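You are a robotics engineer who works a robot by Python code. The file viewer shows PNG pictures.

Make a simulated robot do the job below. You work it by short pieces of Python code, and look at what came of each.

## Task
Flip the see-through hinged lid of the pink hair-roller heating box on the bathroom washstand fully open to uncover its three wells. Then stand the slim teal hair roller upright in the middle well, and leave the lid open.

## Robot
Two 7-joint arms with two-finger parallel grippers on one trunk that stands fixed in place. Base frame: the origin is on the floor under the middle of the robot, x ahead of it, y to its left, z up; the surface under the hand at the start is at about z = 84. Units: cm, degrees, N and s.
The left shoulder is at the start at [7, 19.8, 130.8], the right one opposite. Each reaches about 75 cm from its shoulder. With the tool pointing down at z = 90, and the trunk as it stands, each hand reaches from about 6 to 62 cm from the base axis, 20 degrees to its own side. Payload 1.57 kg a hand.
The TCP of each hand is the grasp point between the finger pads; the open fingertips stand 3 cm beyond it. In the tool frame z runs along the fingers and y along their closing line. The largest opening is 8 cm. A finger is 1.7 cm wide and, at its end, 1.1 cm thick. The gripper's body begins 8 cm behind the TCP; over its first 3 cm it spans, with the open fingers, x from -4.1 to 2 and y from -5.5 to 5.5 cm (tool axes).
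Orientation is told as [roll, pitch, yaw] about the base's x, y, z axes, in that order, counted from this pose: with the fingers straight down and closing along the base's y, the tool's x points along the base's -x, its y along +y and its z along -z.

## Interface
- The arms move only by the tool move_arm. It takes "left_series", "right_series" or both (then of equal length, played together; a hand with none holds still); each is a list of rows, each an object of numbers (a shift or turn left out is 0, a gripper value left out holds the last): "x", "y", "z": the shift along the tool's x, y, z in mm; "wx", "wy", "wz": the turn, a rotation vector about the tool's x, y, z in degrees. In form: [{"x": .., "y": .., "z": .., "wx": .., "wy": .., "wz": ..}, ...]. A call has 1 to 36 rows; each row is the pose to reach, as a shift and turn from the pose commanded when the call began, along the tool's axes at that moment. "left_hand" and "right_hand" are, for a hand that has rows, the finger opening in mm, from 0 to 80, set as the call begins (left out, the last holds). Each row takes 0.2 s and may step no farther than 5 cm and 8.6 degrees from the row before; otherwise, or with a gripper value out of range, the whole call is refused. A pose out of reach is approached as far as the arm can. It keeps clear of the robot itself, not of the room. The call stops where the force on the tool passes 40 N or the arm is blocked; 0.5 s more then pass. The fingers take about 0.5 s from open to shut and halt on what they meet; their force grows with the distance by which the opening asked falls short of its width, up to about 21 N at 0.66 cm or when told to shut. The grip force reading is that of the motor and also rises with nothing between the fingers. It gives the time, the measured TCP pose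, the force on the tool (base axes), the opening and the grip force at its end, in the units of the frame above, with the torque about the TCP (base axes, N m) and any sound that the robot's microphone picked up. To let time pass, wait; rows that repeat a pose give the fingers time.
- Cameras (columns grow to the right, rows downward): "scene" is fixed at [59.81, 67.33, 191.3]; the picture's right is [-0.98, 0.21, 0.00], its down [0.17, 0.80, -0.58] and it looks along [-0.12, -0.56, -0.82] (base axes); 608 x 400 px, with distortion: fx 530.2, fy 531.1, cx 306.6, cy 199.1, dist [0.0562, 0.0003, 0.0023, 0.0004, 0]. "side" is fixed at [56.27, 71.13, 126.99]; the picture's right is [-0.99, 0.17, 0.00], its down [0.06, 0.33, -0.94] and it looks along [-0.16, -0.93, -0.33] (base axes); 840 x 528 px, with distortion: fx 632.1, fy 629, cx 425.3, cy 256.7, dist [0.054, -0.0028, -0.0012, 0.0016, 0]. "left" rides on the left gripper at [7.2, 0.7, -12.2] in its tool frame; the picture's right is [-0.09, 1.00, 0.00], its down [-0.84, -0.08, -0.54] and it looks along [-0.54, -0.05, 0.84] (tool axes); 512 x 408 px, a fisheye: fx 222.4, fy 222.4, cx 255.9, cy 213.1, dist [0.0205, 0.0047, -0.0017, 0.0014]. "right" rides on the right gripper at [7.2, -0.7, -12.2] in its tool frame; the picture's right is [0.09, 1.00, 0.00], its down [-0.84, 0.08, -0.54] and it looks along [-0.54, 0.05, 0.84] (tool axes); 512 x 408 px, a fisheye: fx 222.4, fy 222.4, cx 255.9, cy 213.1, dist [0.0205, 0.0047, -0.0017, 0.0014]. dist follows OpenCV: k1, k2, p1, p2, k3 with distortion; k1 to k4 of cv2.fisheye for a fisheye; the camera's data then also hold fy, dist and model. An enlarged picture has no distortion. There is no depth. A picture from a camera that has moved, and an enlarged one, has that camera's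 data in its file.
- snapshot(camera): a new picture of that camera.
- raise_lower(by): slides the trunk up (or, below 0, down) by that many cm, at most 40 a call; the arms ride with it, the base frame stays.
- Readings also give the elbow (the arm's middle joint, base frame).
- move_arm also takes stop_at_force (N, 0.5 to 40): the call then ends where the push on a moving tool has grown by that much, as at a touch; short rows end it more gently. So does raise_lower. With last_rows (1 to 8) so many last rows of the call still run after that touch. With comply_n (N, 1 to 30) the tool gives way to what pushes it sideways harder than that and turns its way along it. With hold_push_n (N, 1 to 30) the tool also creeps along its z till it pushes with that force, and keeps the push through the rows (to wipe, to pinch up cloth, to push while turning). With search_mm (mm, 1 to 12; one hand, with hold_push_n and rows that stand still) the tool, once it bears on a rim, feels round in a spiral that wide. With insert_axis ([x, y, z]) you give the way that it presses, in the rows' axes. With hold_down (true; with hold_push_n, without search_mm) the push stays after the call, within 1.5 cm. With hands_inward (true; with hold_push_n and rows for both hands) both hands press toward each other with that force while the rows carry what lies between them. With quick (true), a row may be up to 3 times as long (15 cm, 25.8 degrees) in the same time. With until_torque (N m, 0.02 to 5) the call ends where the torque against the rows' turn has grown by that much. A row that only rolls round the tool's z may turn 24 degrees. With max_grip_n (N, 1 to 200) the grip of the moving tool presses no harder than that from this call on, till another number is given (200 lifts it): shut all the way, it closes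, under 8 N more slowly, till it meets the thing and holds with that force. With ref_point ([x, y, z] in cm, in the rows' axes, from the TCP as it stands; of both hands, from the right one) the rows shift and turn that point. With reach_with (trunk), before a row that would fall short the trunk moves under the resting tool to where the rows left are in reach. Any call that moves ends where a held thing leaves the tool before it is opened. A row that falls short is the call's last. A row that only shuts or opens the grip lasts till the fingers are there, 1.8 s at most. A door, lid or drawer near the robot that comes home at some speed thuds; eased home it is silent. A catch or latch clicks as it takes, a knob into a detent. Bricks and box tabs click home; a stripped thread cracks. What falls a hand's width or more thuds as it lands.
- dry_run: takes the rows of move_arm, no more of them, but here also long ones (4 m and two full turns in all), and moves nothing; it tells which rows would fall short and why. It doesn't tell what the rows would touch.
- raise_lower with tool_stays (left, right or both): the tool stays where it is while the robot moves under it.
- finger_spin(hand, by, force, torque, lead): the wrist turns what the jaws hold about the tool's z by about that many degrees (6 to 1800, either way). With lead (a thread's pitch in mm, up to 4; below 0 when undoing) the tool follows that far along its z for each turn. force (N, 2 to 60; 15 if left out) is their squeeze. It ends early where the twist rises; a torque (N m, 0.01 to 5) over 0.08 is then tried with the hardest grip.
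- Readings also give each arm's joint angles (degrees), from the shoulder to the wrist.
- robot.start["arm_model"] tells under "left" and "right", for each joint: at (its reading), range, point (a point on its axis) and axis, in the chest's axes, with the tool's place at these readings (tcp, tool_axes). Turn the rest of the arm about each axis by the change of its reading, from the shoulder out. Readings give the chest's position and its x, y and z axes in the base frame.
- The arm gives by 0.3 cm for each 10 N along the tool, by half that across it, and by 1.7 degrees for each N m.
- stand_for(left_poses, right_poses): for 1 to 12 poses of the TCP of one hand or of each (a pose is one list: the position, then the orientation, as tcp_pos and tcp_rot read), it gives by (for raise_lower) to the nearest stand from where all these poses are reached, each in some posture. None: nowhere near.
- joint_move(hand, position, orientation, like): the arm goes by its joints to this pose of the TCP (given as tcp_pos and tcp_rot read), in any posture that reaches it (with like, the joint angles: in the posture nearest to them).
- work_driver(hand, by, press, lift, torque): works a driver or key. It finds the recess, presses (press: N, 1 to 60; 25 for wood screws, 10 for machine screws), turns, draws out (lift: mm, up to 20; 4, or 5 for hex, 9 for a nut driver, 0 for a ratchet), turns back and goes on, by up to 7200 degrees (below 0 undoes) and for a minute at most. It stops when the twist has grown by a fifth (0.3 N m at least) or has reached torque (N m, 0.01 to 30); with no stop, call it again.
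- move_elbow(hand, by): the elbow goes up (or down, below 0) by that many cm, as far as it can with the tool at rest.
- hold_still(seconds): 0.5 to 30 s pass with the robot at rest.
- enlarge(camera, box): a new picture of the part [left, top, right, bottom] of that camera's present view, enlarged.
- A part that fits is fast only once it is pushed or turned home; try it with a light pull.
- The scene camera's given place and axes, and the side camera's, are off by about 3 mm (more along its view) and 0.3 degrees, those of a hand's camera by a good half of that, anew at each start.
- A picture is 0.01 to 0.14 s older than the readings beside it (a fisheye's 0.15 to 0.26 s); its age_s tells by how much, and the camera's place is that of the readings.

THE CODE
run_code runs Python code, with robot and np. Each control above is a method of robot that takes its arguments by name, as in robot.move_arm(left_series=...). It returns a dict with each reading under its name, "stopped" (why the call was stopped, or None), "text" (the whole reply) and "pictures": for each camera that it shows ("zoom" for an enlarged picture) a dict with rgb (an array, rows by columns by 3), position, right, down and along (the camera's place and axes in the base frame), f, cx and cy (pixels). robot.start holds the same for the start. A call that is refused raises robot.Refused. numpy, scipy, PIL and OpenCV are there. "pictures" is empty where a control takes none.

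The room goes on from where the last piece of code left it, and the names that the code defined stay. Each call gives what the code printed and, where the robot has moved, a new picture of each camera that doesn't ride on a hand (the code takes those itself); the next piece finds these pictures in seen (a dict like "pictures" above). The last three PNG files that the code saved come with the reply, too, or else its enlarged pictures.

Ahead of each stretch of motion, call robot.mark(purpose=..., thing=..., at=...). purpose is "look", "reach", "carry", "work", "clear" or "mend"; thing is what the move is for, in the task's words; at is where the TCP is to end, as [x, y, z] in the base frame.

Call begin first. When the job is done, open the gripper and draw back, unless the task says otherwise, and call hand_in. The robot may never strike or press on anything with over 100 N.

Request:
begin()

```text
The code runs in /workdir/runs/start0.
time: 0.0
left_tcp_pos: [39.72, 20.5, 124.57]
left_tcp_rot: [0.1, 0.1, 0.0]
left_force: [-0.1, 0.2, -0.3]
left_wrist_torque: [0.01, -0.01, -0.02]
left_gripper_width: 8.02
left_gripper_force: 0.1
left_joint angles: [-25.1, 127.2, 49.0, 120.1, 127.3, -87.3, 52.8]
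left_elbow: [15.81, 38.63, 145.64]
right_tcp_pos: [44.27, -19.11, 117.96]
right_tcp_rot: [0.0, 0.1, 0.1]
right_force: [-0.4, -0.3, -0.3]
right_wrist_torque: [-0.05, -0.05, 0.04]
right_gripper_width: 7.96
right_gripper_force: 0.1
right_joint angles: [81.0, 51.6, -62.5, 91.5, -95.4, 110.5, -142.5]
right_elbow: [24.47, -37.83, 129.26]
trunk travel left (down, up): [-88.2, 5.8]
chest position: [0.32, 0.03, 130.74]
chest axes: [[1.0, 0.0004, -0.0025], [-0.0004, 1.0, 0.0], [0.0025, 0.0, 1.0]]
at 0 s; pictures: scene, side
```

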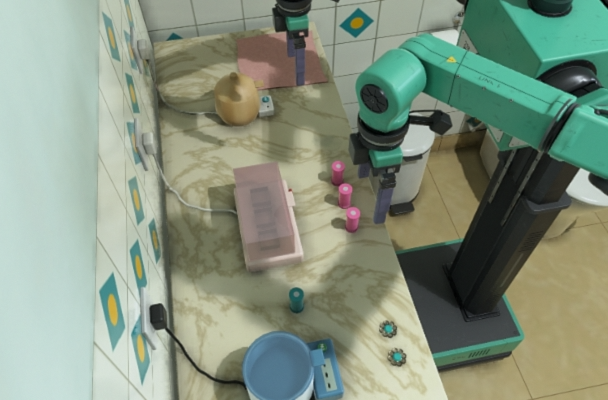

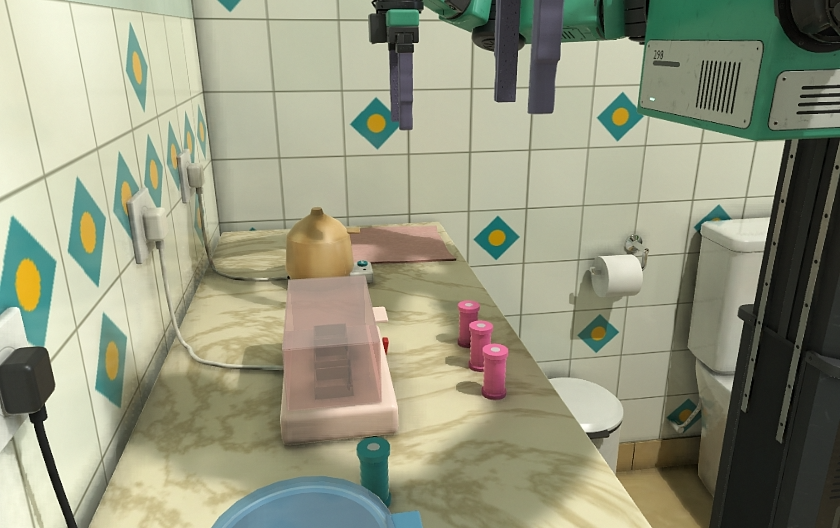

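```python
from PIL import Image
import cv2
print(robot.start.keys())
print(robot.start["arm_model"])
def save(p,name,scale=1):
    im=Image.fromarray(np.asarray(p['rgb']).astype(np.uint8))
    if scale!=1: im=im.resize((int(im.width*scale),int(im.height*scale)),Image.LANCZOS)
    im.save(name)
z1=robot.enlarge(camera='side',box=[250,260,450,460])['pictures']['zoom']
z2=robot.enlarge(camera='scene',box=[205,150,335,280])['pictures']['zoom']
z3=robot.enlarge(camera='side',box=[325,420,425,520])['pictures']['zoom']
for z in (z1,z2,z3): print({k:(v if k!='rgb' else v.shape) for k,v in z.items()})
save(z1,'a.png');save(z2,'b.png');save(z3,'c.png')
```

```text
dict_keys(['stopped', 'text', 'time', 'left_tcp_pos', 'left_tcp_rot', 'left_force', 'left_wrist_torque', 'left_gripper_width', 'left_gripper_force', 'left_joint angles', 'left_elbow', 'right_tcp_pos', 'right_tcp_rot', 'right_force', 'right_wrist_torque', 'right_gripper_width', 'right_gripper_force', 'right_joint angles', 'right_elbow', 'trunk travel left (down, up)', 'chest position', 'chest axes', 'pictures', 'arm_model'])
{'left': {'at': [-25.12, 127.19, 48.99, 120.14, 127.31, -87.33, 52.8], 'range': [[-66.0, 170.0], [-23.0, 147.0], [-147.0, 147.0], [2.0, 144.0], [-164.0, 164.0], [-115.0, 115.0], [-172.0, 172.0]], 'point': [[6.67, 13.36, 0.05], [6.67, 19.84, 0.05], [8.59, 25.81, 4.15], [15.41, 38.48, 14.48], [22.73, 32.5, 15.77], [39.05, 20.58, 14.95], [39.07, 20.58, 9.45]], 'axis': [[0.0, -1.0, 0.0], [0.9065, 0.0, -0.4222], [-0.2552, -0.7966, -0.5479], [0.4633, 0.3966, -0.7925], [-0.6058, 0.7944, 0.0434], [-0.7953, -0.6063, -0.0035], [-0.0048, 0.0004, 1.0]], 'slides': [False, False, False, False, False, False, False], 'tcp': [39.15, 20.57, -6.05], 'tool_axes': [[-1.0, -0.002, -0.0048], [-0.002, 1.0, -0.0004], [0.0048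, -0.0004, -1.0]]}, 'right': {'at': [81.05, 51.59, -62.45, 91.48, -95.44, 110.5, -142.49], 'range': [[-66.0, 170.0], [-23.0, 147.0], [-147.0, 147.0], [2.0, 144.0], [-164.0, 164.0], [-115.0, 115.0], [-172.0, 172.0]], 'point': [[6.67, -13.35, 0.05], [6.67, -19.83, 0.05], [11.28, -25.71, -0.67], [24.12, -37.88, -1.35], [32.64, -34.81, 1.63], [43.52, -19.18, 8.45], [43.54, -19.18, 2.96]], 'axis': [[0.0, -1.0, 0.0], [-0.1532, 0.0, -0.9882], [0.614, -0.7836, -0.0951], [-0.2223, -0.2873, 0.9317], [0.7413, 0.5709, 0.3529], [-0.6094, 0.7929, -0.0027], [0.004, -0.0003, -1.0]], 'slides': [False, False, False, False, False, False, False], 'tcp': [43.6, -19.19, -12.54], 'tool_axes': [[-1.0, -0.0006, -0.004], [-0.0006, 1.0, -0.0003], [0.004, -0.0003, -1.0]]}}
{'position': array([ 56.27,  71.13, 126.99]), 'right': array([-0.9858,  0.1677,  0.    ]), 'down': array([ 0.0556,  0.3271, -0.9433]), 'along': array([-0.1582, -0.93  , -0.3318]), 'f': 1661.0, 'cx': 617.1, 'cy': -8.8, 'age_s': 0.108, 'rgb': (526, 840, 3)}
{'position': array([ 59.81,  67.33, 191.3 ]), 'right': array([-0.9781,  0.2081,  0.    ]), 'down': array([ 0.1702,  0.7998, -0.5756]), 'along': array([-0.1198, -0.563 , -0.8177]), 'f': 1623.8, 'cx': 415.7, 'cy': 150.1, 'age_s': 0.083, 'rgb': (397, 608, 3)}
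{'position': array([ 56.27,  71.13, 126.99]), 'right': array([-0.9858,  0.1677,  0.    ]), 'down': array([ 0.0556,  0.3271, -0.9433]), 'along': array([-0.1582, -0.93  , -0.3318]), 'f': 3356.6, 'cx': 686.3, 'cy': -868.6, 'age_s': 0.108, 'rgb': (526, 840, 3)}
at 0 s; pictures: a.png, b.png, c.png
```

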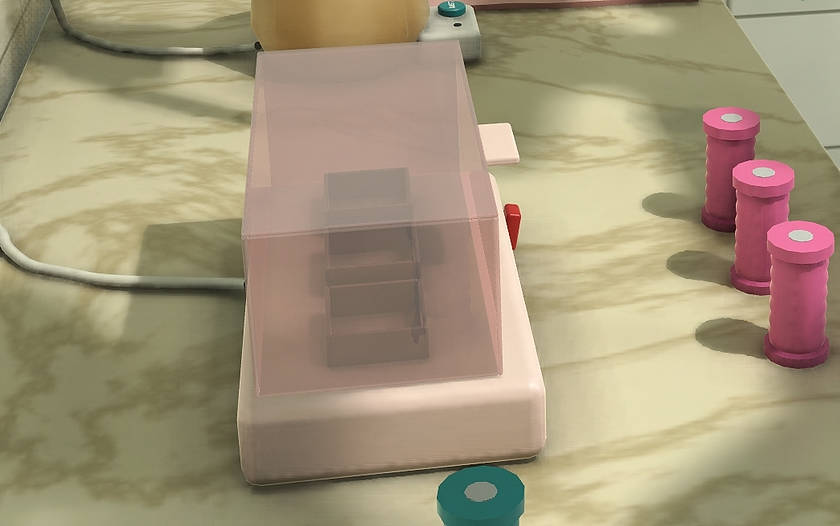

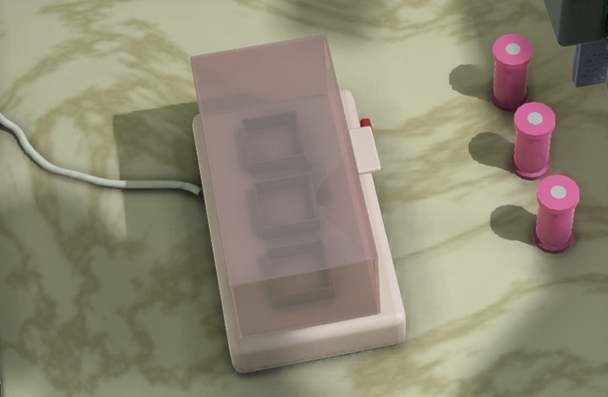

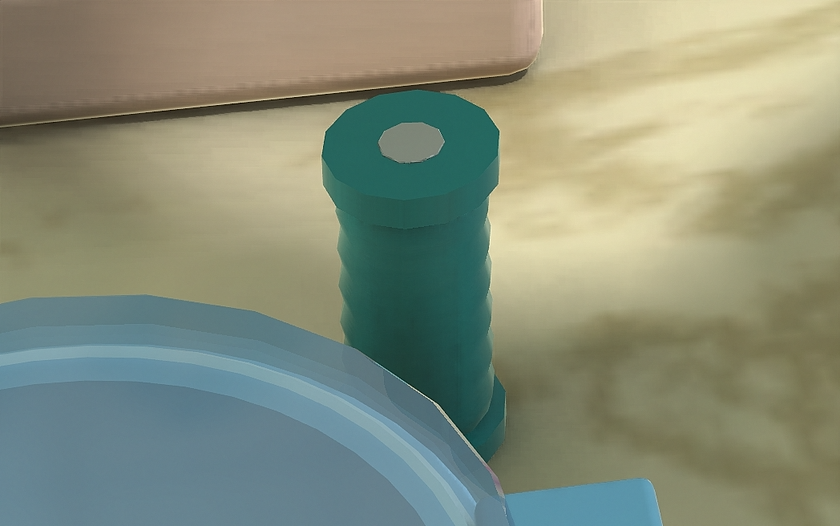

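```python
L0=robot.snapshot(camera='left')['pictures']['left']
R0=robot.snapshot(camera='right')['pictures']['right']
z4=robot.enlarge(camera='scene',box=[265,275,335,325])['pictures']['zoom']
for z in (L0,R0,z4): print({k:(v if k!='rgb' else v.shape) for k,v in z.items()})
save(L0,'a.png',2);save(R0,'b.png',2);save(z4,'c.png')
```

```text
{'position': array([ 32.57,  21.33, 136.78]), 'right': array([ 0.0893,  0.996 , -0.0018]), 'down': array([ 0.8371, -0.0741,  0.542 ]), 'along': array([ 0.5396, -0.0499, -0.8404]), 'f': 222.4, 'cx': 255.9, 'cy': 213.1, 'fy': 222.4, 'dist': array([ 0.0205,  0.0047, -0.0017,  0.0014]), 'model': 'fisheye', 'age_s': 0.199, 'rgb': (408, 512, 3)}
{'position': array([ 37.  , -19.74, 130.15]), 'right': array([-9.220e-02,  9.958e-01, -5.000e-04]), 'down': array([0.8367, 0.0777, 0.5421]), 'along': array([ 0.5399,  0.0495, -0.8403]), 'f': 222.4, 'cx': 255.9, 'cy': 213.1, 'fy': 222.4, 'dist': array([ 0.0205,  0.0047, -0.0017,  0.0014]), 'model': 'fisheye', 'age_s': 0.201, 'rgb': (408, 512, 3)}
{'position': array([ 59.81,  67.33, 191.3 ]), 'right': array([-0.9781,  0.2081,  0.    ]), 'down': array([ 0.1702,  0.7998, -0.5756]), 'along': array([-0.1198, -0.563 , -0.8177]), 'f': 4247.9, 'cx': 356.8, 'cy': -605.7, 'age_s': 0.083, 'rgb': (397, 608, 3)}
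at 0 s; pictures: a.png, b.png, c.png
```

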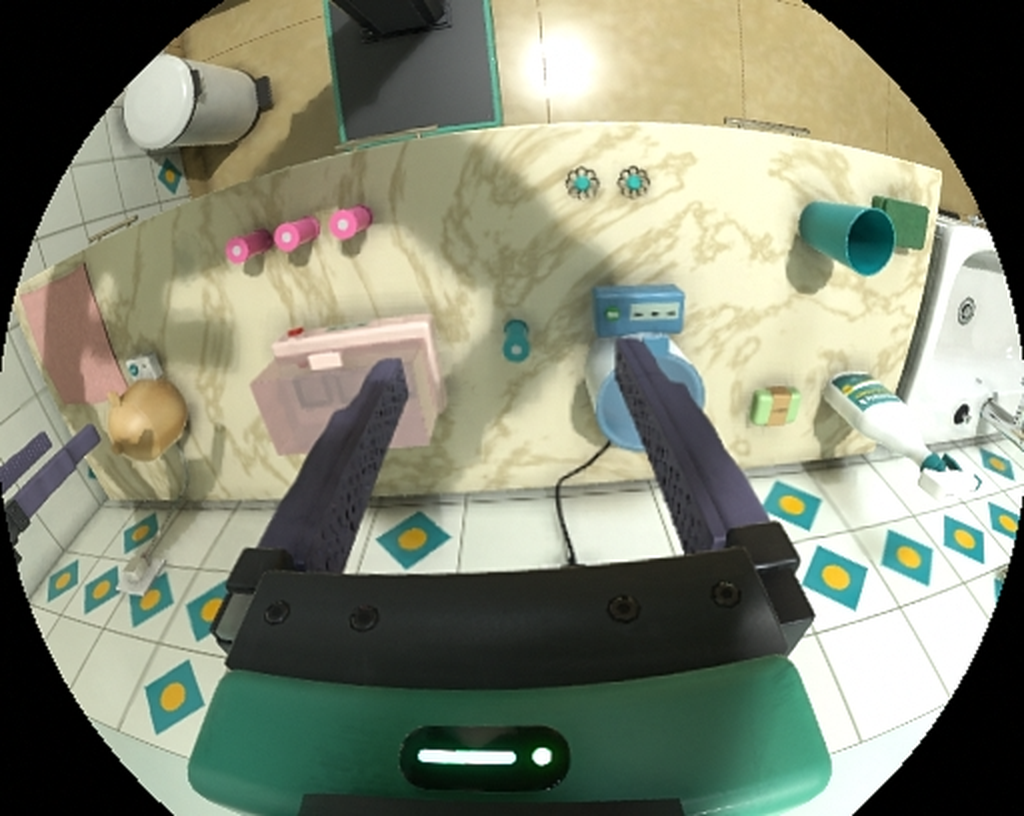

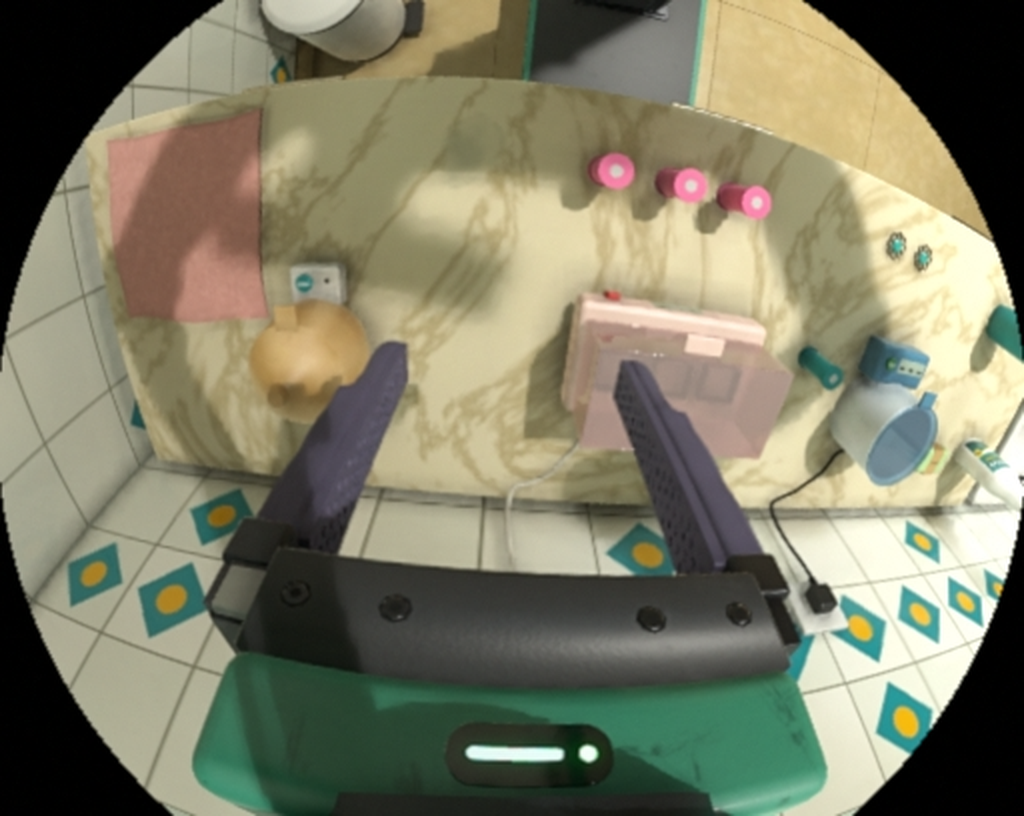

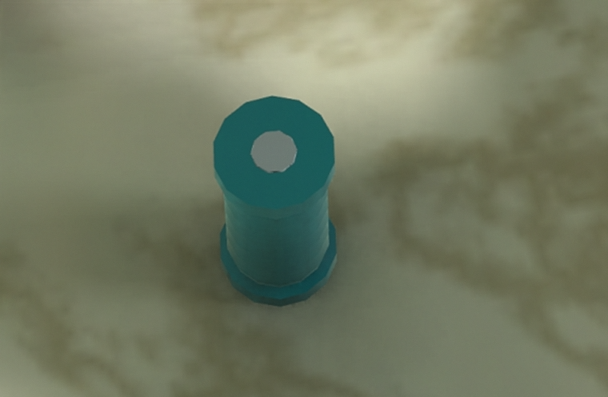

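```python
def ray(p,u,v):
    f=p['f'];fy=p.get('fy',f)
    if 'dist' in p and p['dist'] is not None:
        K=np.array([[f,0,p['cx']],[0,fy,p['cy']],[0,0,1]],float)
        pt=np.array([[[u,v]]],float)
        if p.get('model')=='fisheye': x,y=cv2.fisheye.undistortPoints(pt,K,np.array(p['dist'],float))[0,0]
        else: x,y=cv2.undistortPoints(pt,K,np.array(p['dist'],float))[0,0]
    else: x,y=(u-p['cx'])/f,(v-p['cy'])/fy
    d=np.array(p['along'])+x*np.array(p['right'])+y*np.array(p['down'])
    return np.array(p['position'],float),d/np.linalg.norm(d)
def proj(p,X):
    X=np.atleast_2d(X).astype(float)-p['position']
    c=np.stack([X@p['right'],X@p['down'],X@p['along']],1)
    f=p['f'];fy=p.get('fy',f)
    K=np.array([[f,0,p['cx']],[0,fy,p['cy']],[0,0,1]],float)
    if p.get('model')=='fisheye':
        return cv2.fisheye.projectPoints(c[None],np.zeros(3),np.zeros(3),K,np.array(p['dist'],float))[0][0]
    d=np.array(p['dist'],float) if 'dist' in p else np.zeros(5)
    return cv2.projectPoints(c,np.zeros(3),np.zeros(3),K,d)[0][:,0]
def tri(*obs):
    A=np.zeros((3,3));b=np.zeros(3);rs=[]
    for p,u,v in obs:
        o,d=ray(p,u,v);M=np.eye(3)-np.outer(d,d);A+=M;b+=M@o;rs.append((o,M))
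    X=np.linalg.solve(A,b)
    return X.round(2),[round(float(np.linalg.norm(M@(X-o))),2) for o,M in rs]
def onz(p,u,v,z):
    o,d=ray(p,u,v);return (o+d*(z-o[2])/d[2]).round(2)
print('teal top',tri((z3,411.5,142),(z4,274,151)),tri((z3,411.5,142),(z4,274,151),(L0,258,174.5),(R0,416.5,189)))
print('pink',tri((z1,731,118),(z2,512.5,49)),tri((z1,763.5,172),(z2,535,118.5)),tri((z1,800.5,235.5),(z2,558,192)))
print('lid top far-back',tri((z1,257,53),(z2,191,56)))
print('lid top far-front',tri((z1,459,40),(z2,326,35)))
print('lid top near-back',tri((z1,243,236),(z2,230,286)))
print('lid top near-front',tri((z1,497,217),(z2,377,259)))
print('lid bot near-back',tri((z1,258,396),(z2,241,339)))
print('lid bot near-front',tri((z1,502,375),(z2,380,314)))
print('tab far out',tri((z1,511,123),(z2,371,126)))
print('tab near out',tri((z1,519,158),(z2,381,168)))
print('tab near in',tri((z1,486,160),(z2,359,171)))
print('tab far in',tri((z1,479,125),(z2,350,129)))
print('base near-back bottom',tri((z1,248,485),(z2,238,373)))
print('base near-front bottom',tri((z1,543,457),(z2,404,343)))
z5=robot.enlarge(camera='side',box=[270,300,410,410])['pictures']['zoom']
z6=robot.enlarge(camera='scene',box=[230,175,310,250])['pictures']['zoom']
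save(z5,'a.png',1.5);save(z6,'b.png',2)
```

```text
teal top (array([52.36, 20.72, 90.28]), [0.28, 0.28]) (array([52.36, 20.21, 89.84]), [0.25, 0.43, 0.26, 0.13])
pink (array([ 35.72, -10.4 ,  90.14]), [0.33, 0.33]) (array([35.69, -3.34, 90.19]), [0.33, 0.33]) (array([35.69,  3.6 , 90.17]), [0.32, 0.32])
lid top far-back (array([ 60.85, -10.44,  95.66]), [0.35, 0.35])
lid top far-front (array([ 50.53, -10.31,  95.74]), [0.29, 0.29])
lid top near-back (array([60.78,  9.98, 95.71]), [0.28, 0.28])
lid top near-front (array([50.58,  9.84, 95.59]), [0.27, 0.27])
lid bot near-back (array([60.7 , 10.07, 88.34]), [0.28, 0.28])
lid bot near-front (array([50.55, 10.02, 88.21]), [0.29, 0.29])
tab far out (array([48.69, -2.2 , 94.4 ]), [0.3, 0.3])
tab near out (array([48.71,  1.55, 94.28]), [0.32, 0.32])
tab near in (array([50.27,  1.48, 94.27]), [0.28, 0.28])
tab far in (array([50.24, -2.26, 94.39]), [0.29, 0.29])
base near-back bottom (array([61.36, 10.68, 84.49]), [0.29, 0.29])
base near-front bottom (array([48.93, 10.66, 84.36]), [0.29, 0.29])
at 0 s; pictures: a.png, b.png
```

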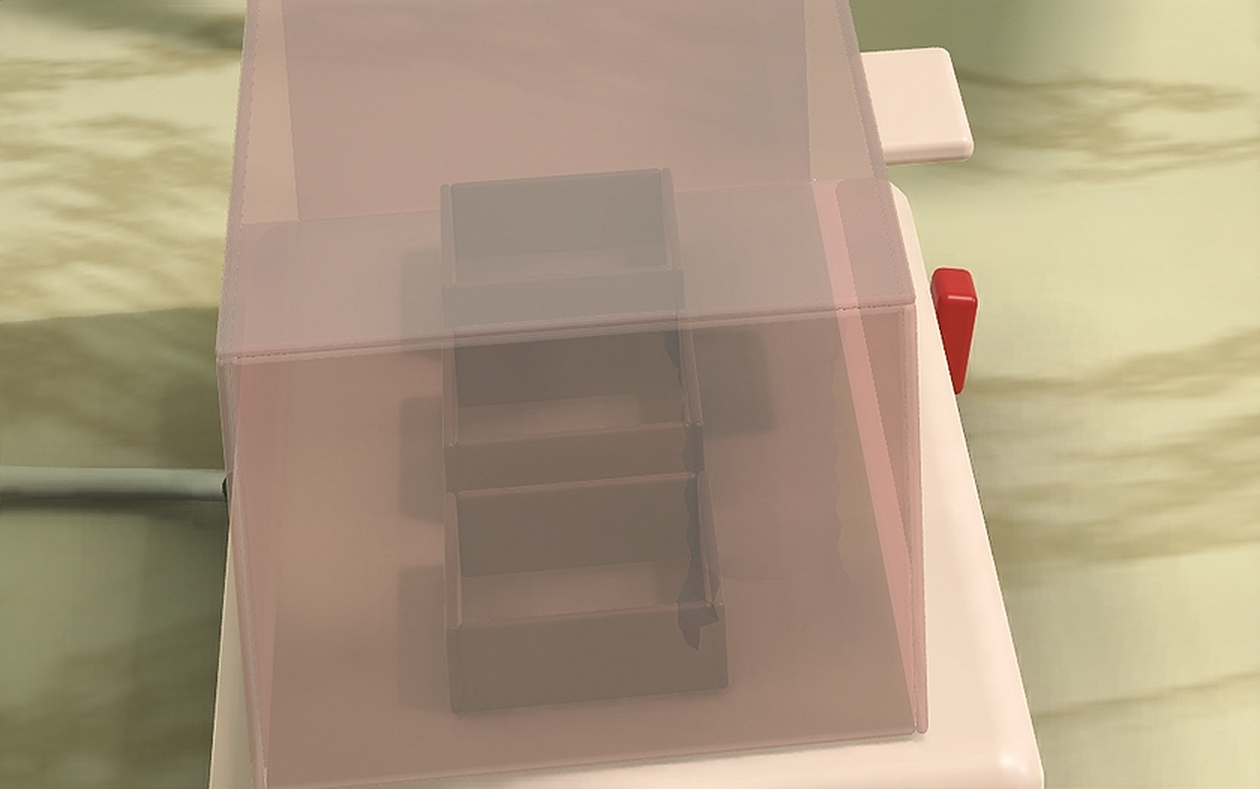

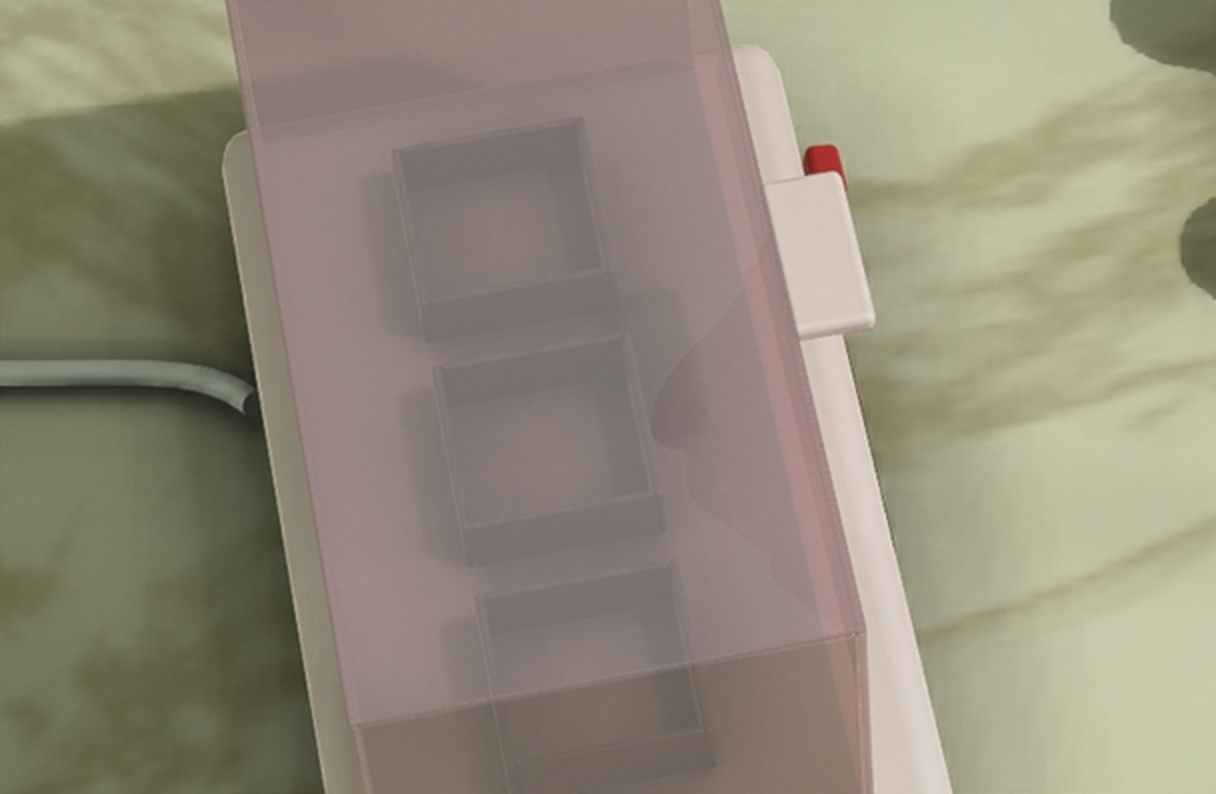

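```python
zl=robot.enlarge(camera='left',box=[105,95,280,235])['pictures']['zoom']
zr=robot.enlarge(camera='right',box=[270,70,435,235])['pictures']['zoom']
for z in (zl,zr): print({k:(v if k!='rgb' else v.shape) for k,v in z.items()})
save(zl,'a.png',2.5);save(zr,'b.png',2.5)
```

```text
{'position': array([ 32.57,  21.33, 136.78]), 'right': array([ 0.0893,  0.996 , -0.0018]), 'down': array([ 0.8371, -0.0741,  0.542 ]), 'along': array([ 0.5396, -0.0499, -0.8404]), 'f': 506.3, 'cx': 451.3, 'cy': 403.1, 'age_s': 0.199, 'rgb': (512, 512, 3)}
{'position': array([ 37.  , -19.74, 130.15]), 'right': array([-9.220e-02,  9.958e-01, -5.000e-04]), 'down': array([0.8367, 0.0777, 0.5421]), 'along': array([ 0.5399,  0.0495, -0.8403]), 'f': 438.5, 'cx': -28.1, 'cy': 444.1, 'age_s': 0.201, 'rgb': (512, 512, 3)}
at 0 s; pictures: a.png, b.png
```

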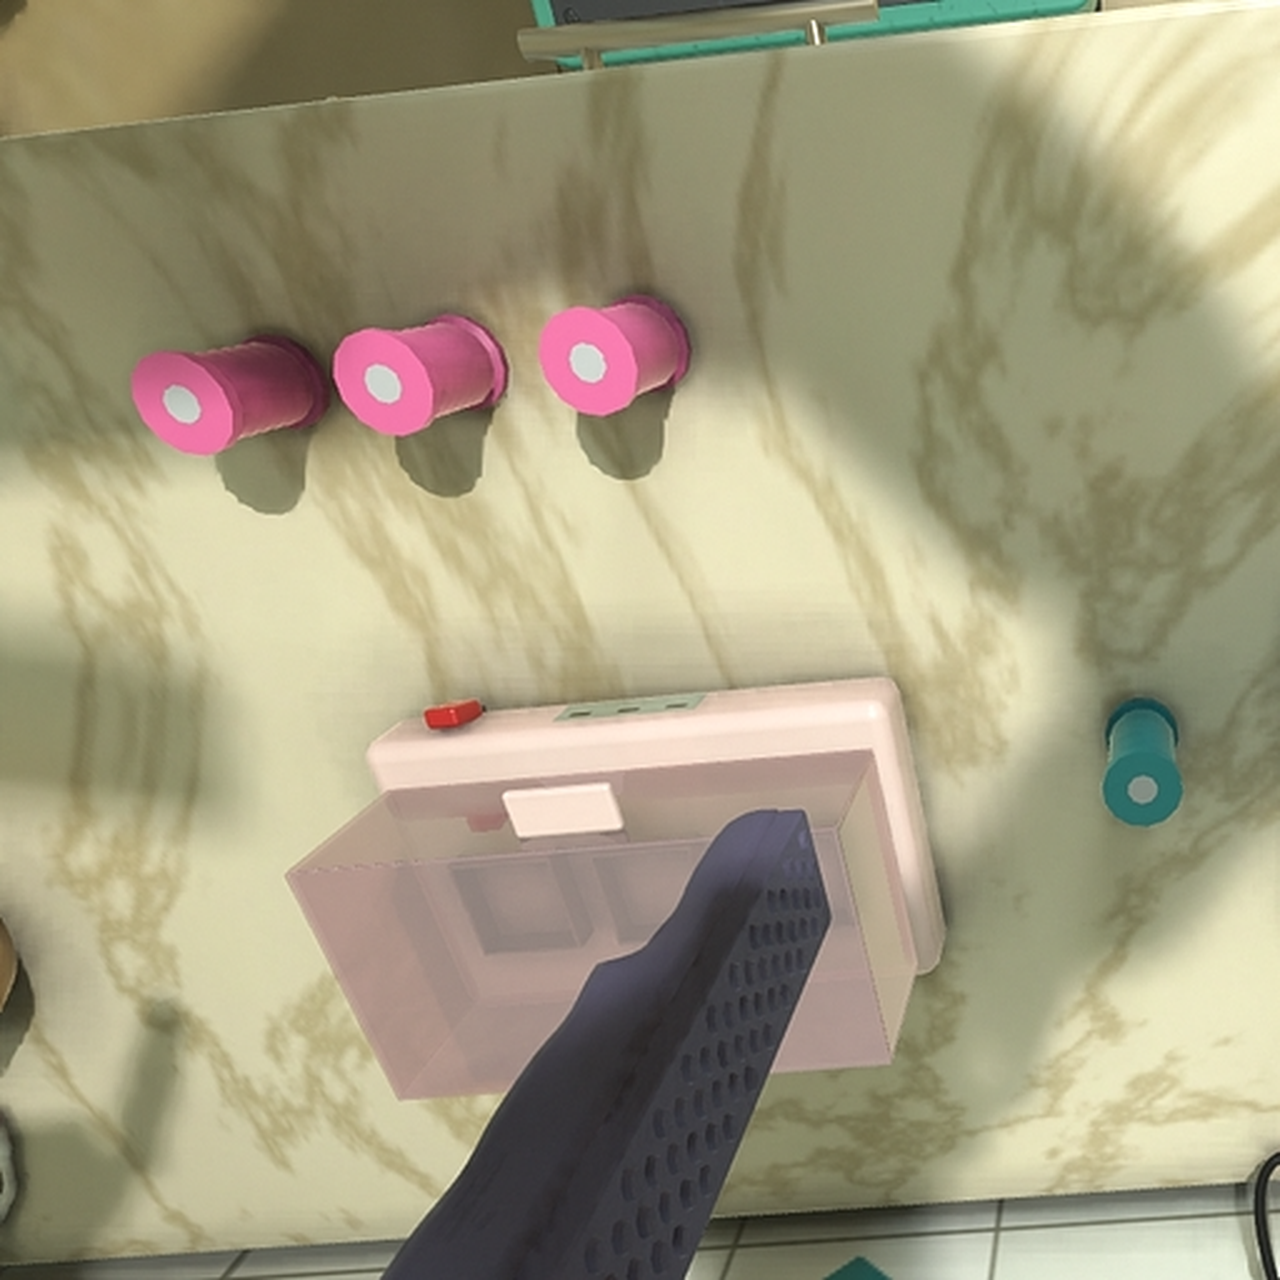

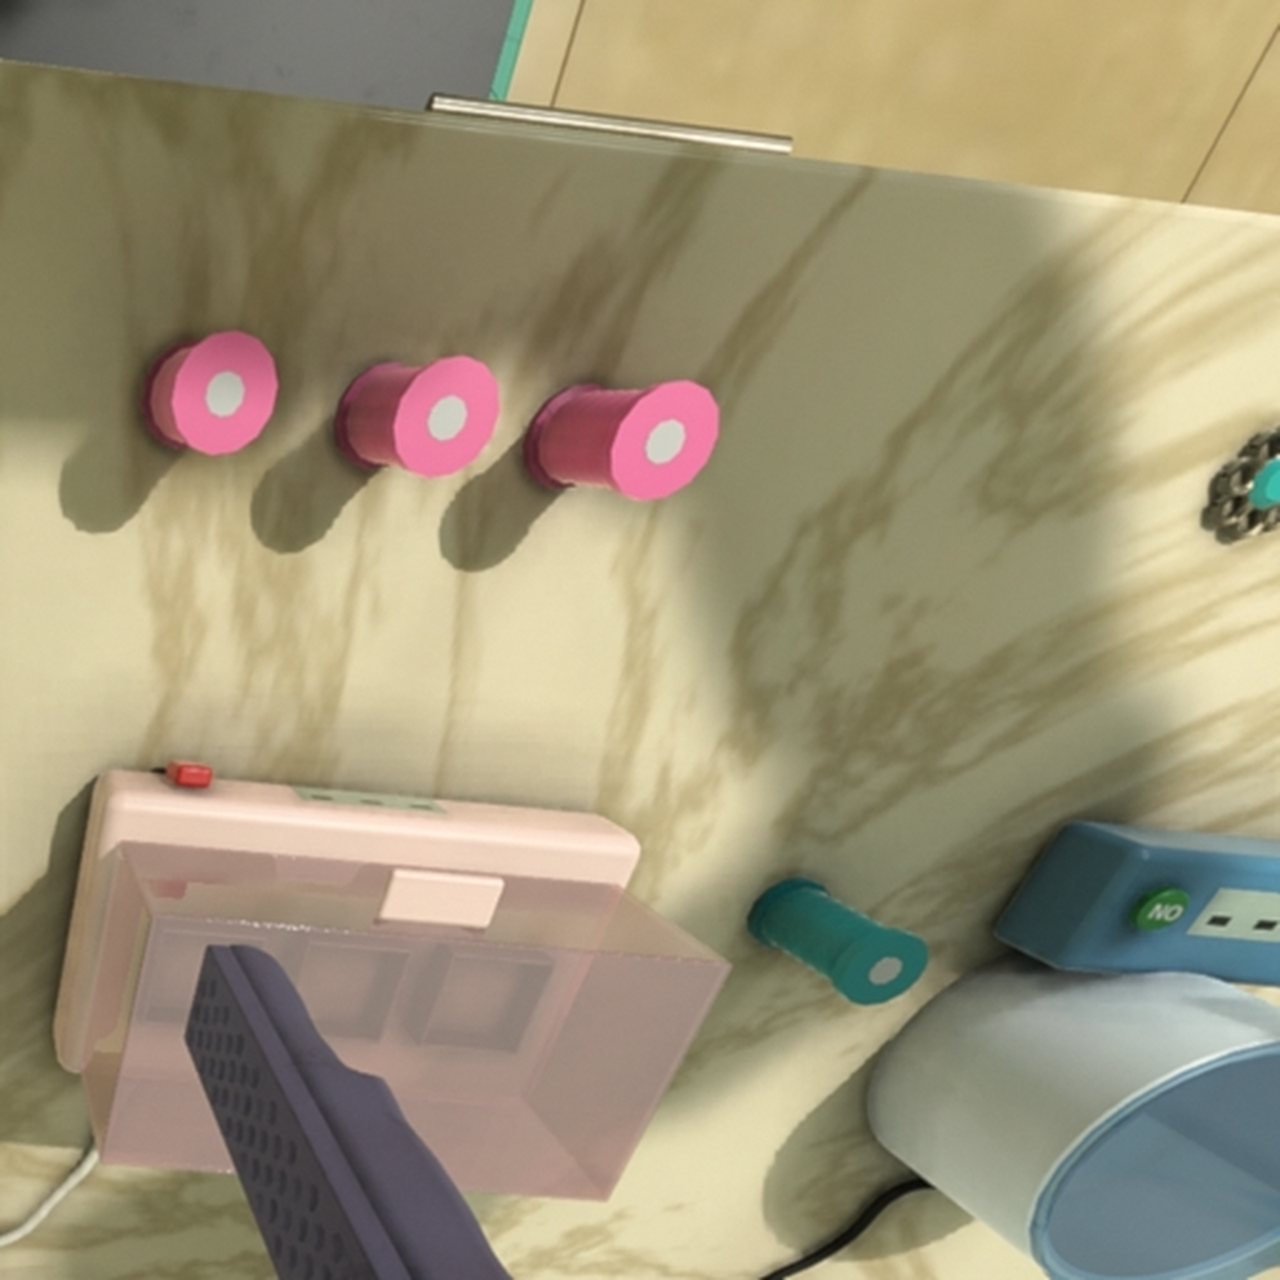

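```python
from scipy.optimize import least_squares
from scipy.spatial.transform import Rotation as Rot
def s(p,u,v,k): return (p,(u+.5)/k-.5,(v+.5)/k-.5)
camid={id(z1):0,id(z3):0,id(z5):0,id(z2):1,id(z4):1,id(z6):1,id(zl):2,id(zr):3}
OBS={
'teal':[(z3,411.5,142),(z4,274,151),s(zl,1142,789,2.5),s(zr,885,970,2.5)],
'p1':[(z1,731,118),(z2,512.5,49),s(zl,181,403,2.5),s(zr,225,393,2.5)],
'p2':[(z1,763.5,172),(z2,535,118.5),s(zl,383,383,2.5),s(zr,447,417,2.5)],
'p3':[(z1,800.5,235.5),(z2,558,192),s(zl,588,362,2.5),s(zr,665,441,2.5)],
'ltfb':[(z1,257,53),(z2,191,56),s(zl,400,1101,2.5),s(zr,102,1163,2.5)],
'ltff':[(z1,459,40),(z2,326,35),s(zl,286,875,2.5)],
'ltnb':[s(z5,217,350,1.5),s(z6,352,724,2),s(zl,892,1063,2.5),s(zr,609,1200,2.5)],
'ltnf':[s(z5,914,297,1.5),s(z6,865,628,2),s(zl,838,826,2.5),s(zr,730,963,2.5)],
'lbnf':[s(z5,927,731,1.5),(z2,380,314),s(zl,874,749,2.5),s(zr,625,886,2.5)],
'lbnb':[(z1,258,396),(z2,241,339),s(zl,918,966,2.5)],
'lbff':[s(zl,386,793,2.5),s(zr,119,841,2.5)],
'tabfo':[s(z5,947,47,1.5),s(z6,839,171,2),s(zl,502,792,2.5),s(zr,396,871,2.5)],
'tabno':[s(z5,973,146,1.5),s(z6,874,320,2),s(zl,609,784,2.5),s(zr,504,879,2.5)],
}
def corr(p,d):
    q=dict(p);R=Rot.from_rotvec(d[3:]).as_matrix()
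    q['position']=p['position']+d[:3]
    for k in('right','down','along'):q[k]=R@p[k]
    return q
def BA(OBS,nc,sig):
    names=list(OBS);X0=np.array([tri(*OBS[n])[0] for n in names])
    def res(w):
        D=w[:6*nc].reshape(nc,6);X=w[6*nc:].reshape(-1,3);r=[]
        for i,n in enumerate(names):
            for p,u,v in OBS[n]:
                o,d=ray(corr(p,D[camid[id(p)]]),u,v);r+=list(np.cross(X[i]-o,d)/0.05)
        for c in range(nc): r+=list(D[c,:3]/(0.3*sig[c]))+list(D[c,3:]/np.radians(0.3*sig[c]))
        return np.array(r)
    w=least_squares(res,np.r_[np.zeros(6*nc),X0.ravel()]).x
    D=w[:6*nc].reshape(nc,6);X=dict(zip(names,w[6*nc:].reshape(-1,3)))
    print(np.c_[D[:,:3],np.degrees(D[:,3:])].round(2))
    for n in names: print(n,tri(*[(corr(p,D[camid[id(p)]]),u,v) for p,u,v in OBS[n]]))
    return D,X
D,X=BA(OBS,4,[1,1,.55,.55])
def C(o): return (corr(o[0],D[camid[id(o[0])]]),o[1],o[2])
print('mid well near back top',tri(C(s(z5,447,446,1.5)),C(s(z6,465,532,2))))
print('mid well near front top',tri(C(s(z5,701,424,1.5)),C(s(z6,661,492,2))))
print('far well far back',tri(C(s(z5,442,185,1.5)),C(s(z6,392,150,2))))
print('far well far front',tri(C(s(z5,670,168,1.5)),C(s(z6,583,117,2))))
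print('near well near back',tri(C(s(z5,450,628,1.5)),C(s(z6,507,770,2))))
print('near well near front',tri(C(s(z5,723,602,1.5)),C(s(z6,711,728,2))))
print('near well near front bot',tri(C(s(z5,727,687,1.5)),C(s(z6,714,763,2))))
print('wall',onz(*C(s(zl,1000,1200,2.5)),84),onz(*C(s(zl,200,1255,2.5)),84))
print('edge',onz(*C(s(zl,1000,30,2.5)),84),onz(*C(s(zl,200,115,2.5)),84))
print('teal rim',[onz(*C((z4,u,v)),X['teal'][2]) for u,v in [(213,150),(335,150),(273,96),(273,208)]])
```

```text
[[-0.13 -0.05 -0.21 -0.08 -0.11 -0.06]
 [ 0.12 -0.06 -0.05 -0.09 -0.13  0.11]
 [ 0.07  0.08  0.02  0.21 -0.03  0.07]
 [-0.06 -0.05  0.06 -0.06  0.02 -0.03]]
teal (array([52.51, 20.28, 89.87]), [0.01, 0.02, 0.02, 0.01])
p1 (array([ 35.81, -10.85,  89.84]), [0.01, 0.02, 0.03, 0.01])
p2 (array([35.79, -3.82, 89.85]), [0.01, 0.02, 0.01, 0.01])
p3 (array([35.79,  3.2 , 89.86]), [0.01, 0.0, 0.0, 0.0])
ltfb (array([ 61.04, -10.91,  95.42]), [0.03, 0.06, 0.03, 0.01])
ltff (array([ 50.68, -10.82,  95.47]), [0.05, 0.02, 0.04])
ltnb (array([60.97,  9.47, 95.44]), [0.04, 0.01, 0.01, 0.02])
ltnf (array([50.66,  9.4 , 95.34]), [0.04, 0.03, 0.08, 0.04])
lbnf (array([50.67,  9.59, 87.93]), [0.02, 0.04, 0.07, 0.04])
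lbnb (array([60.91,  9.51, 87.91]), [0.01, 0.04, 0.05])
lbff (array([ 50.79, -11.05,  87.77]), [0.01, 0.01])
tabfo (array([48.85, -2.7 , 94.1 ]), [0.02, 0.02, 0.06, 0.02])
tabno (array([48.87,  1.18, 93.97]), [0.02, 0.03, 0.03, 0.01])
mid well near back top (array([57.98,  1.55, 89.27]), [0.01, 0.01])
mid well near front top (array([53.68,  1.36, 89.19]), [0.02, 0.02])
far well far back (array([58.03, -8.87, 89.25]), [0.02, 0.02])
far well far front (array([53.68, -8.89, 89.25]), [0.01, 0.01])
near well near back (array([58.  ,  7.54, 89.29]), [0.04, 0.04])
near well near front (array([53.68,  7.4 , 89.24]), [0.01, 0.01])
near well near front bot (array([53.67,  7.32, 87.63]), [0.01, 0.01])
wall [78.43 10.33 84.  ] [ 78.43 -35.4   84.  ]
edge [27.78 17.65 84.  ] [27.66 -9.83 84.  ]
teal rim [array([54.04, 19.94, 89.87]), array([50.94, 20.59, 89.87]), array([52.21, 18.75, 89.87]), array([52.83, 21.85, 89.87])]
at 0 s; pictures: none, as the robot has not moved
```

```python
z7=robot.enlarge(camera='side',box=[340,0,470,140])['pictures']['zoom']
z8=robot.enlarge(camera='side',box=[460,20,600,125])['pictures']['zoom']
z9=robot.enlarge(camera='side',box=[250,360,350,450])['pictures']['zoom']
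for z in (z7,z8,z9): camid[id(z)]=0
from PIL import ImageDraw
R0m=np.diag([-1.,1,-1])
def Rm(rpy): return Rot.from_euler('xyz',rpy,degrees=True).as_matrix()@R0m
def rpy(R): return Rot.from_matrix(R@R0m.T).as_euler('xyz',degrees=True)
def draw(p,pts,name,k=1.5,cam=None,lines=()):
    q=corr(p,D[cam]) if cam is not None else p
    im=Image.fromarray(p['rgb']);im=im.resize((int(im.width*k),int(im.height*k)),Image.LANCZOS);d=ImageDraw.Draw(im)
    if len(pts):
      for u,v in (proj(q,pts)+.5)*k-.5: d.ellipse([u-2,v-2,u+2,v+2],fill='red')
    for l in lines:
        d.line([tuple(x) for x in (proj(q,l)+.5)*k-.5],fill='blue',width=1)
    im.save(name)
st=robot.start
def tips(r,h):
    R=Rm(r[h+'_tcp_rot']);p=np.array(r[h+'_tcp_pos']);w=r[h+'_gripper_width']/2
    return np.array([p+R@[x,y,z] for x in(-.85,0,.85) for y in(-w,w) for z in (0,3)])
draw(z7,tips(st,'right'),'a.png',cam=0);draw(z8,tips(st,'left'),'b.png',cam=0);save(z9,'c.png',1.5)
print(Rm([0,-45,0]))
```

```text
[[-0.70710678  0.          0.70710678]
 [ 0.          1.          0.        ]
 [-0.70710678  0.         -0.70710678]]
at 0 s; pictures: a.png, b.png, c.png
```

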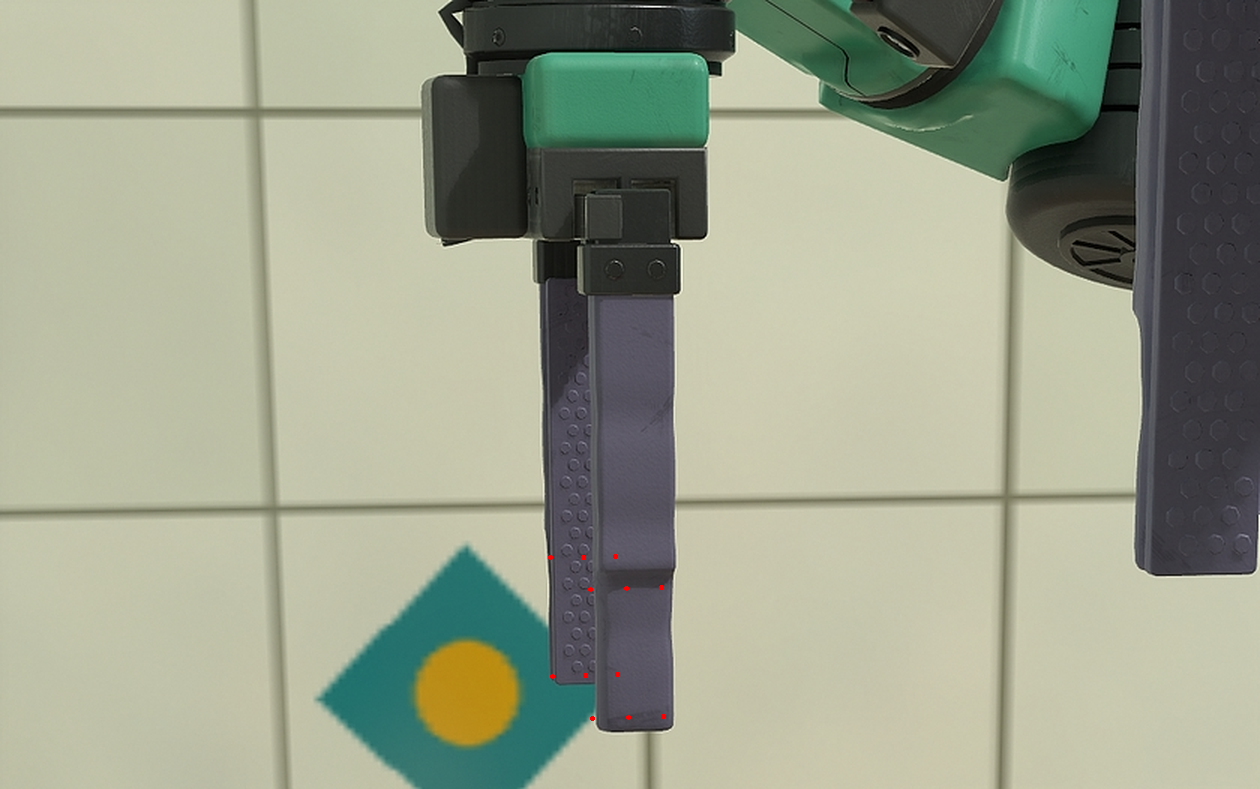

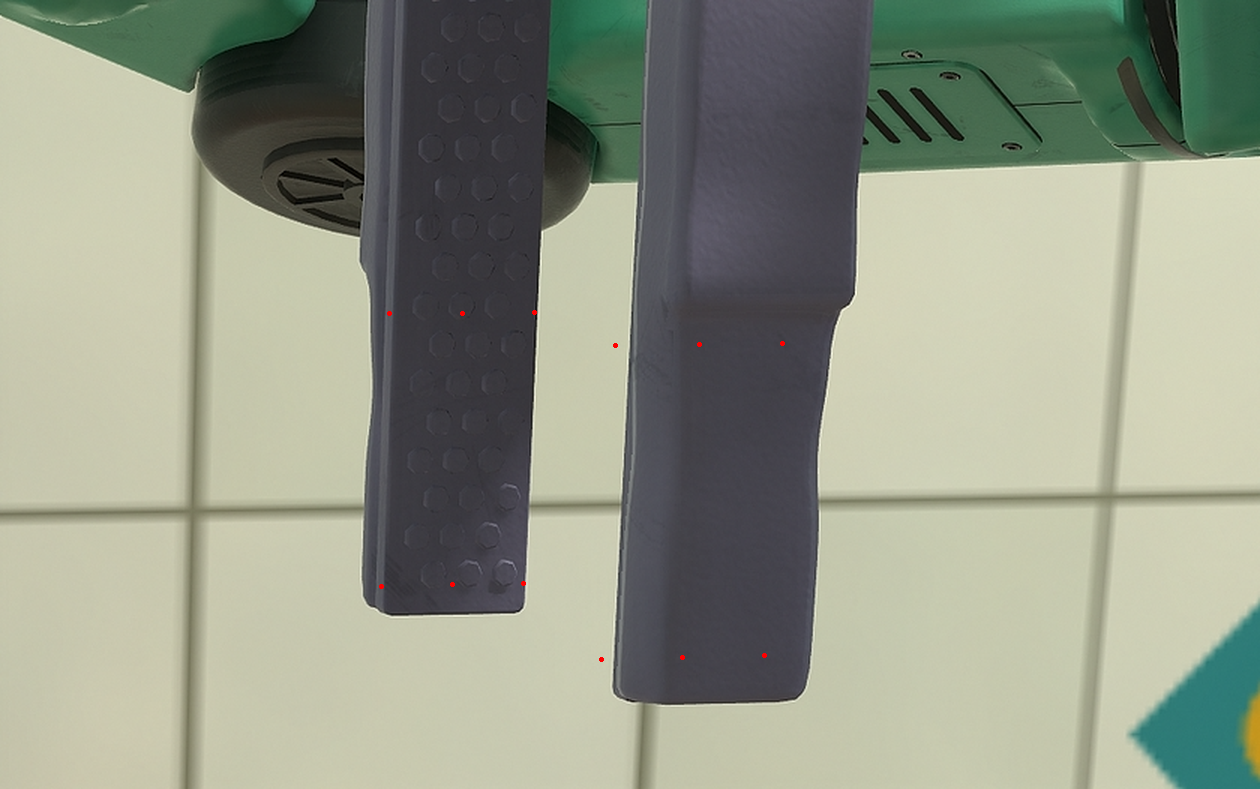

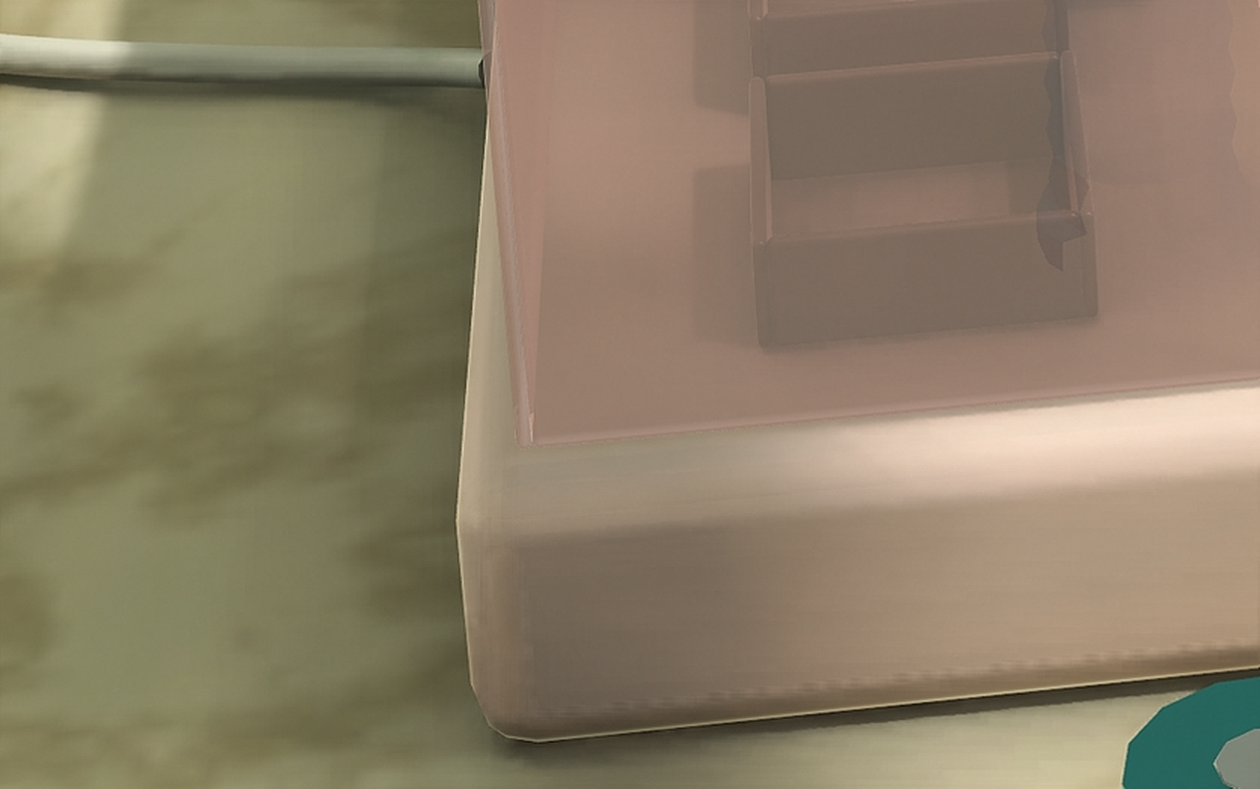

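```python
from scipy.spatial.transform import Slerp
from scipy.interpolate import CubicSpline
cur=dict(robot.start)
def pose(h,r=None):
    r=r or cur
    return np.array(r[h+'_tcp_pos'],float),Rm(r[h+'_tcp_rot'])
def rows(h,poses,base=None):
    p0,R0=base if base is not None else pose(h);out=[]
    for p,R in poses:
        d=R0.T@(np.array(p)-p0)*10;w=Rot.from_matrix(R0.T@R).as_rotvec(degrees=True)
        out.append(dict(x=float(d[0]),y=float(d[1]),z=float(d[2]),wx=float(w[0]),wy=float(w[1]),wz=float(w[2])))
    return out
H=np.array([60.95,-0.74,87.8]);P0=np.array([49.2,-0.74,93.85]);OFF=2.4
def lidpose(th,el,H=H,P0=P0):
    P=H+Rot.from_euler('y',th,degrees=True).apply(P0-H)
    R=Rm([0,-(90-el),0]);return P-R[:,2]*OFF,R
for e0,e1 in [(35,45),(35,50)]:
    ps=[lidpose(t,e0+(e1-e0)*t/110) for t in range(0,121,10)]
    print([p.round(1).tolist() for p,R in ps])
    print(robot.dry_run(right_series=rows('right',ps))['text'])
    print(robot.stand_for(right_poses=[list(map(float,list(p)+list(rpy(R)))) for p,R in ps[:12]])['text'])
for t in (15,25,35):
    R=Rm([0,-t,0])
    ps=[(np.array(q)-R[:,2]*2,R) for q in ([52.5,20.3,96],[52.5,20.3,88.8],[52.5,20.3,98],[55.85,-.7,98],[55.85,-.7,92.5])]
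    print(t,robot.dry_run(left_series=rows('left',ps))['text'])
```

```text
[[47.2, -0.7, 95.2], [48.5, -0.7, 97.2], [50.1, -0.7, 98.9], [51.9, -0.7, 100.4], [54.0, -0.7, 101.5], [56.2, -0.7, 102.2], [58.5, -0.7, 102.6], [60.8, -0.7, 102.5], [63.1, -0.7, 102.0], [65.2, -0.7, 101.2], [67.2, -0.7, 100.0], [69.0, -0.7, 98.5], [70.4, -0.7, 96.7]]
right hand would fall short: row 13 (row 13: the arm is stretched; short by 1.9 cm and 1.0 degrees; the last pose is in reach with the trunk moved by -5.0 cm; with reach_with the robot looks for a place from which the rows are in reach)
by: -10.0
[[47.2, -0.7, 95.2], [48.5, -0.7, 97.2], [50.1, -0.7, 99.0], [51.9, -0.7, 100.4], [54.0, -0.7, 101.5], [56.2, -0.7, 102.3], [58.6, -0.7, 102.6], [60.9, -0.7, 102.6], [63.2, -0.7, 102.1], [65.4, -0.7, 101.3], [67.4, -0.7, 100.1], [69.1, -0.7, 98.6], [70.6, -0.7, 96.8]]
right hand would fall short: row 12, 13 (row 12: the arm is stretched; short by 0.6 cm and 0.0 degrees; the last pose is in reach with the trunk moved by -10.0 cm; with reach_with the robot looks for a place from which the rows are in reach)
by: None
15 left hand would fall short: row 2, 3, 4, 5 (row 2: joint 1, 2 at its end (1 is at the shoulder); short by 6.5 cm and 0.0 degrees; another posture of the arm reaches the last pose; with reach_with the robot looks for a place from which the rows are in reach)
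25 left hand would fall short: row 2, 3, 4, 5 (row 2: joint 1, 2 at its end (1 is at the shoulder); short by 5.2 cm and 0.0 degrees; another posture of the arm reaches the last pose; with reach_with the robot looks for a place from which the rows are in reach)
35 left hand would fall short: row 2, 3, 4, 5 (row 2: joint 1, 2 at its end (1 is at the shoulder); short by 5.6 cm and 0.0 degrees; another posture of the arm reaches the last pose; with reach_with the robot looks for a place from which the rows are in reach)
at 0 s; pictures: scene, side
```

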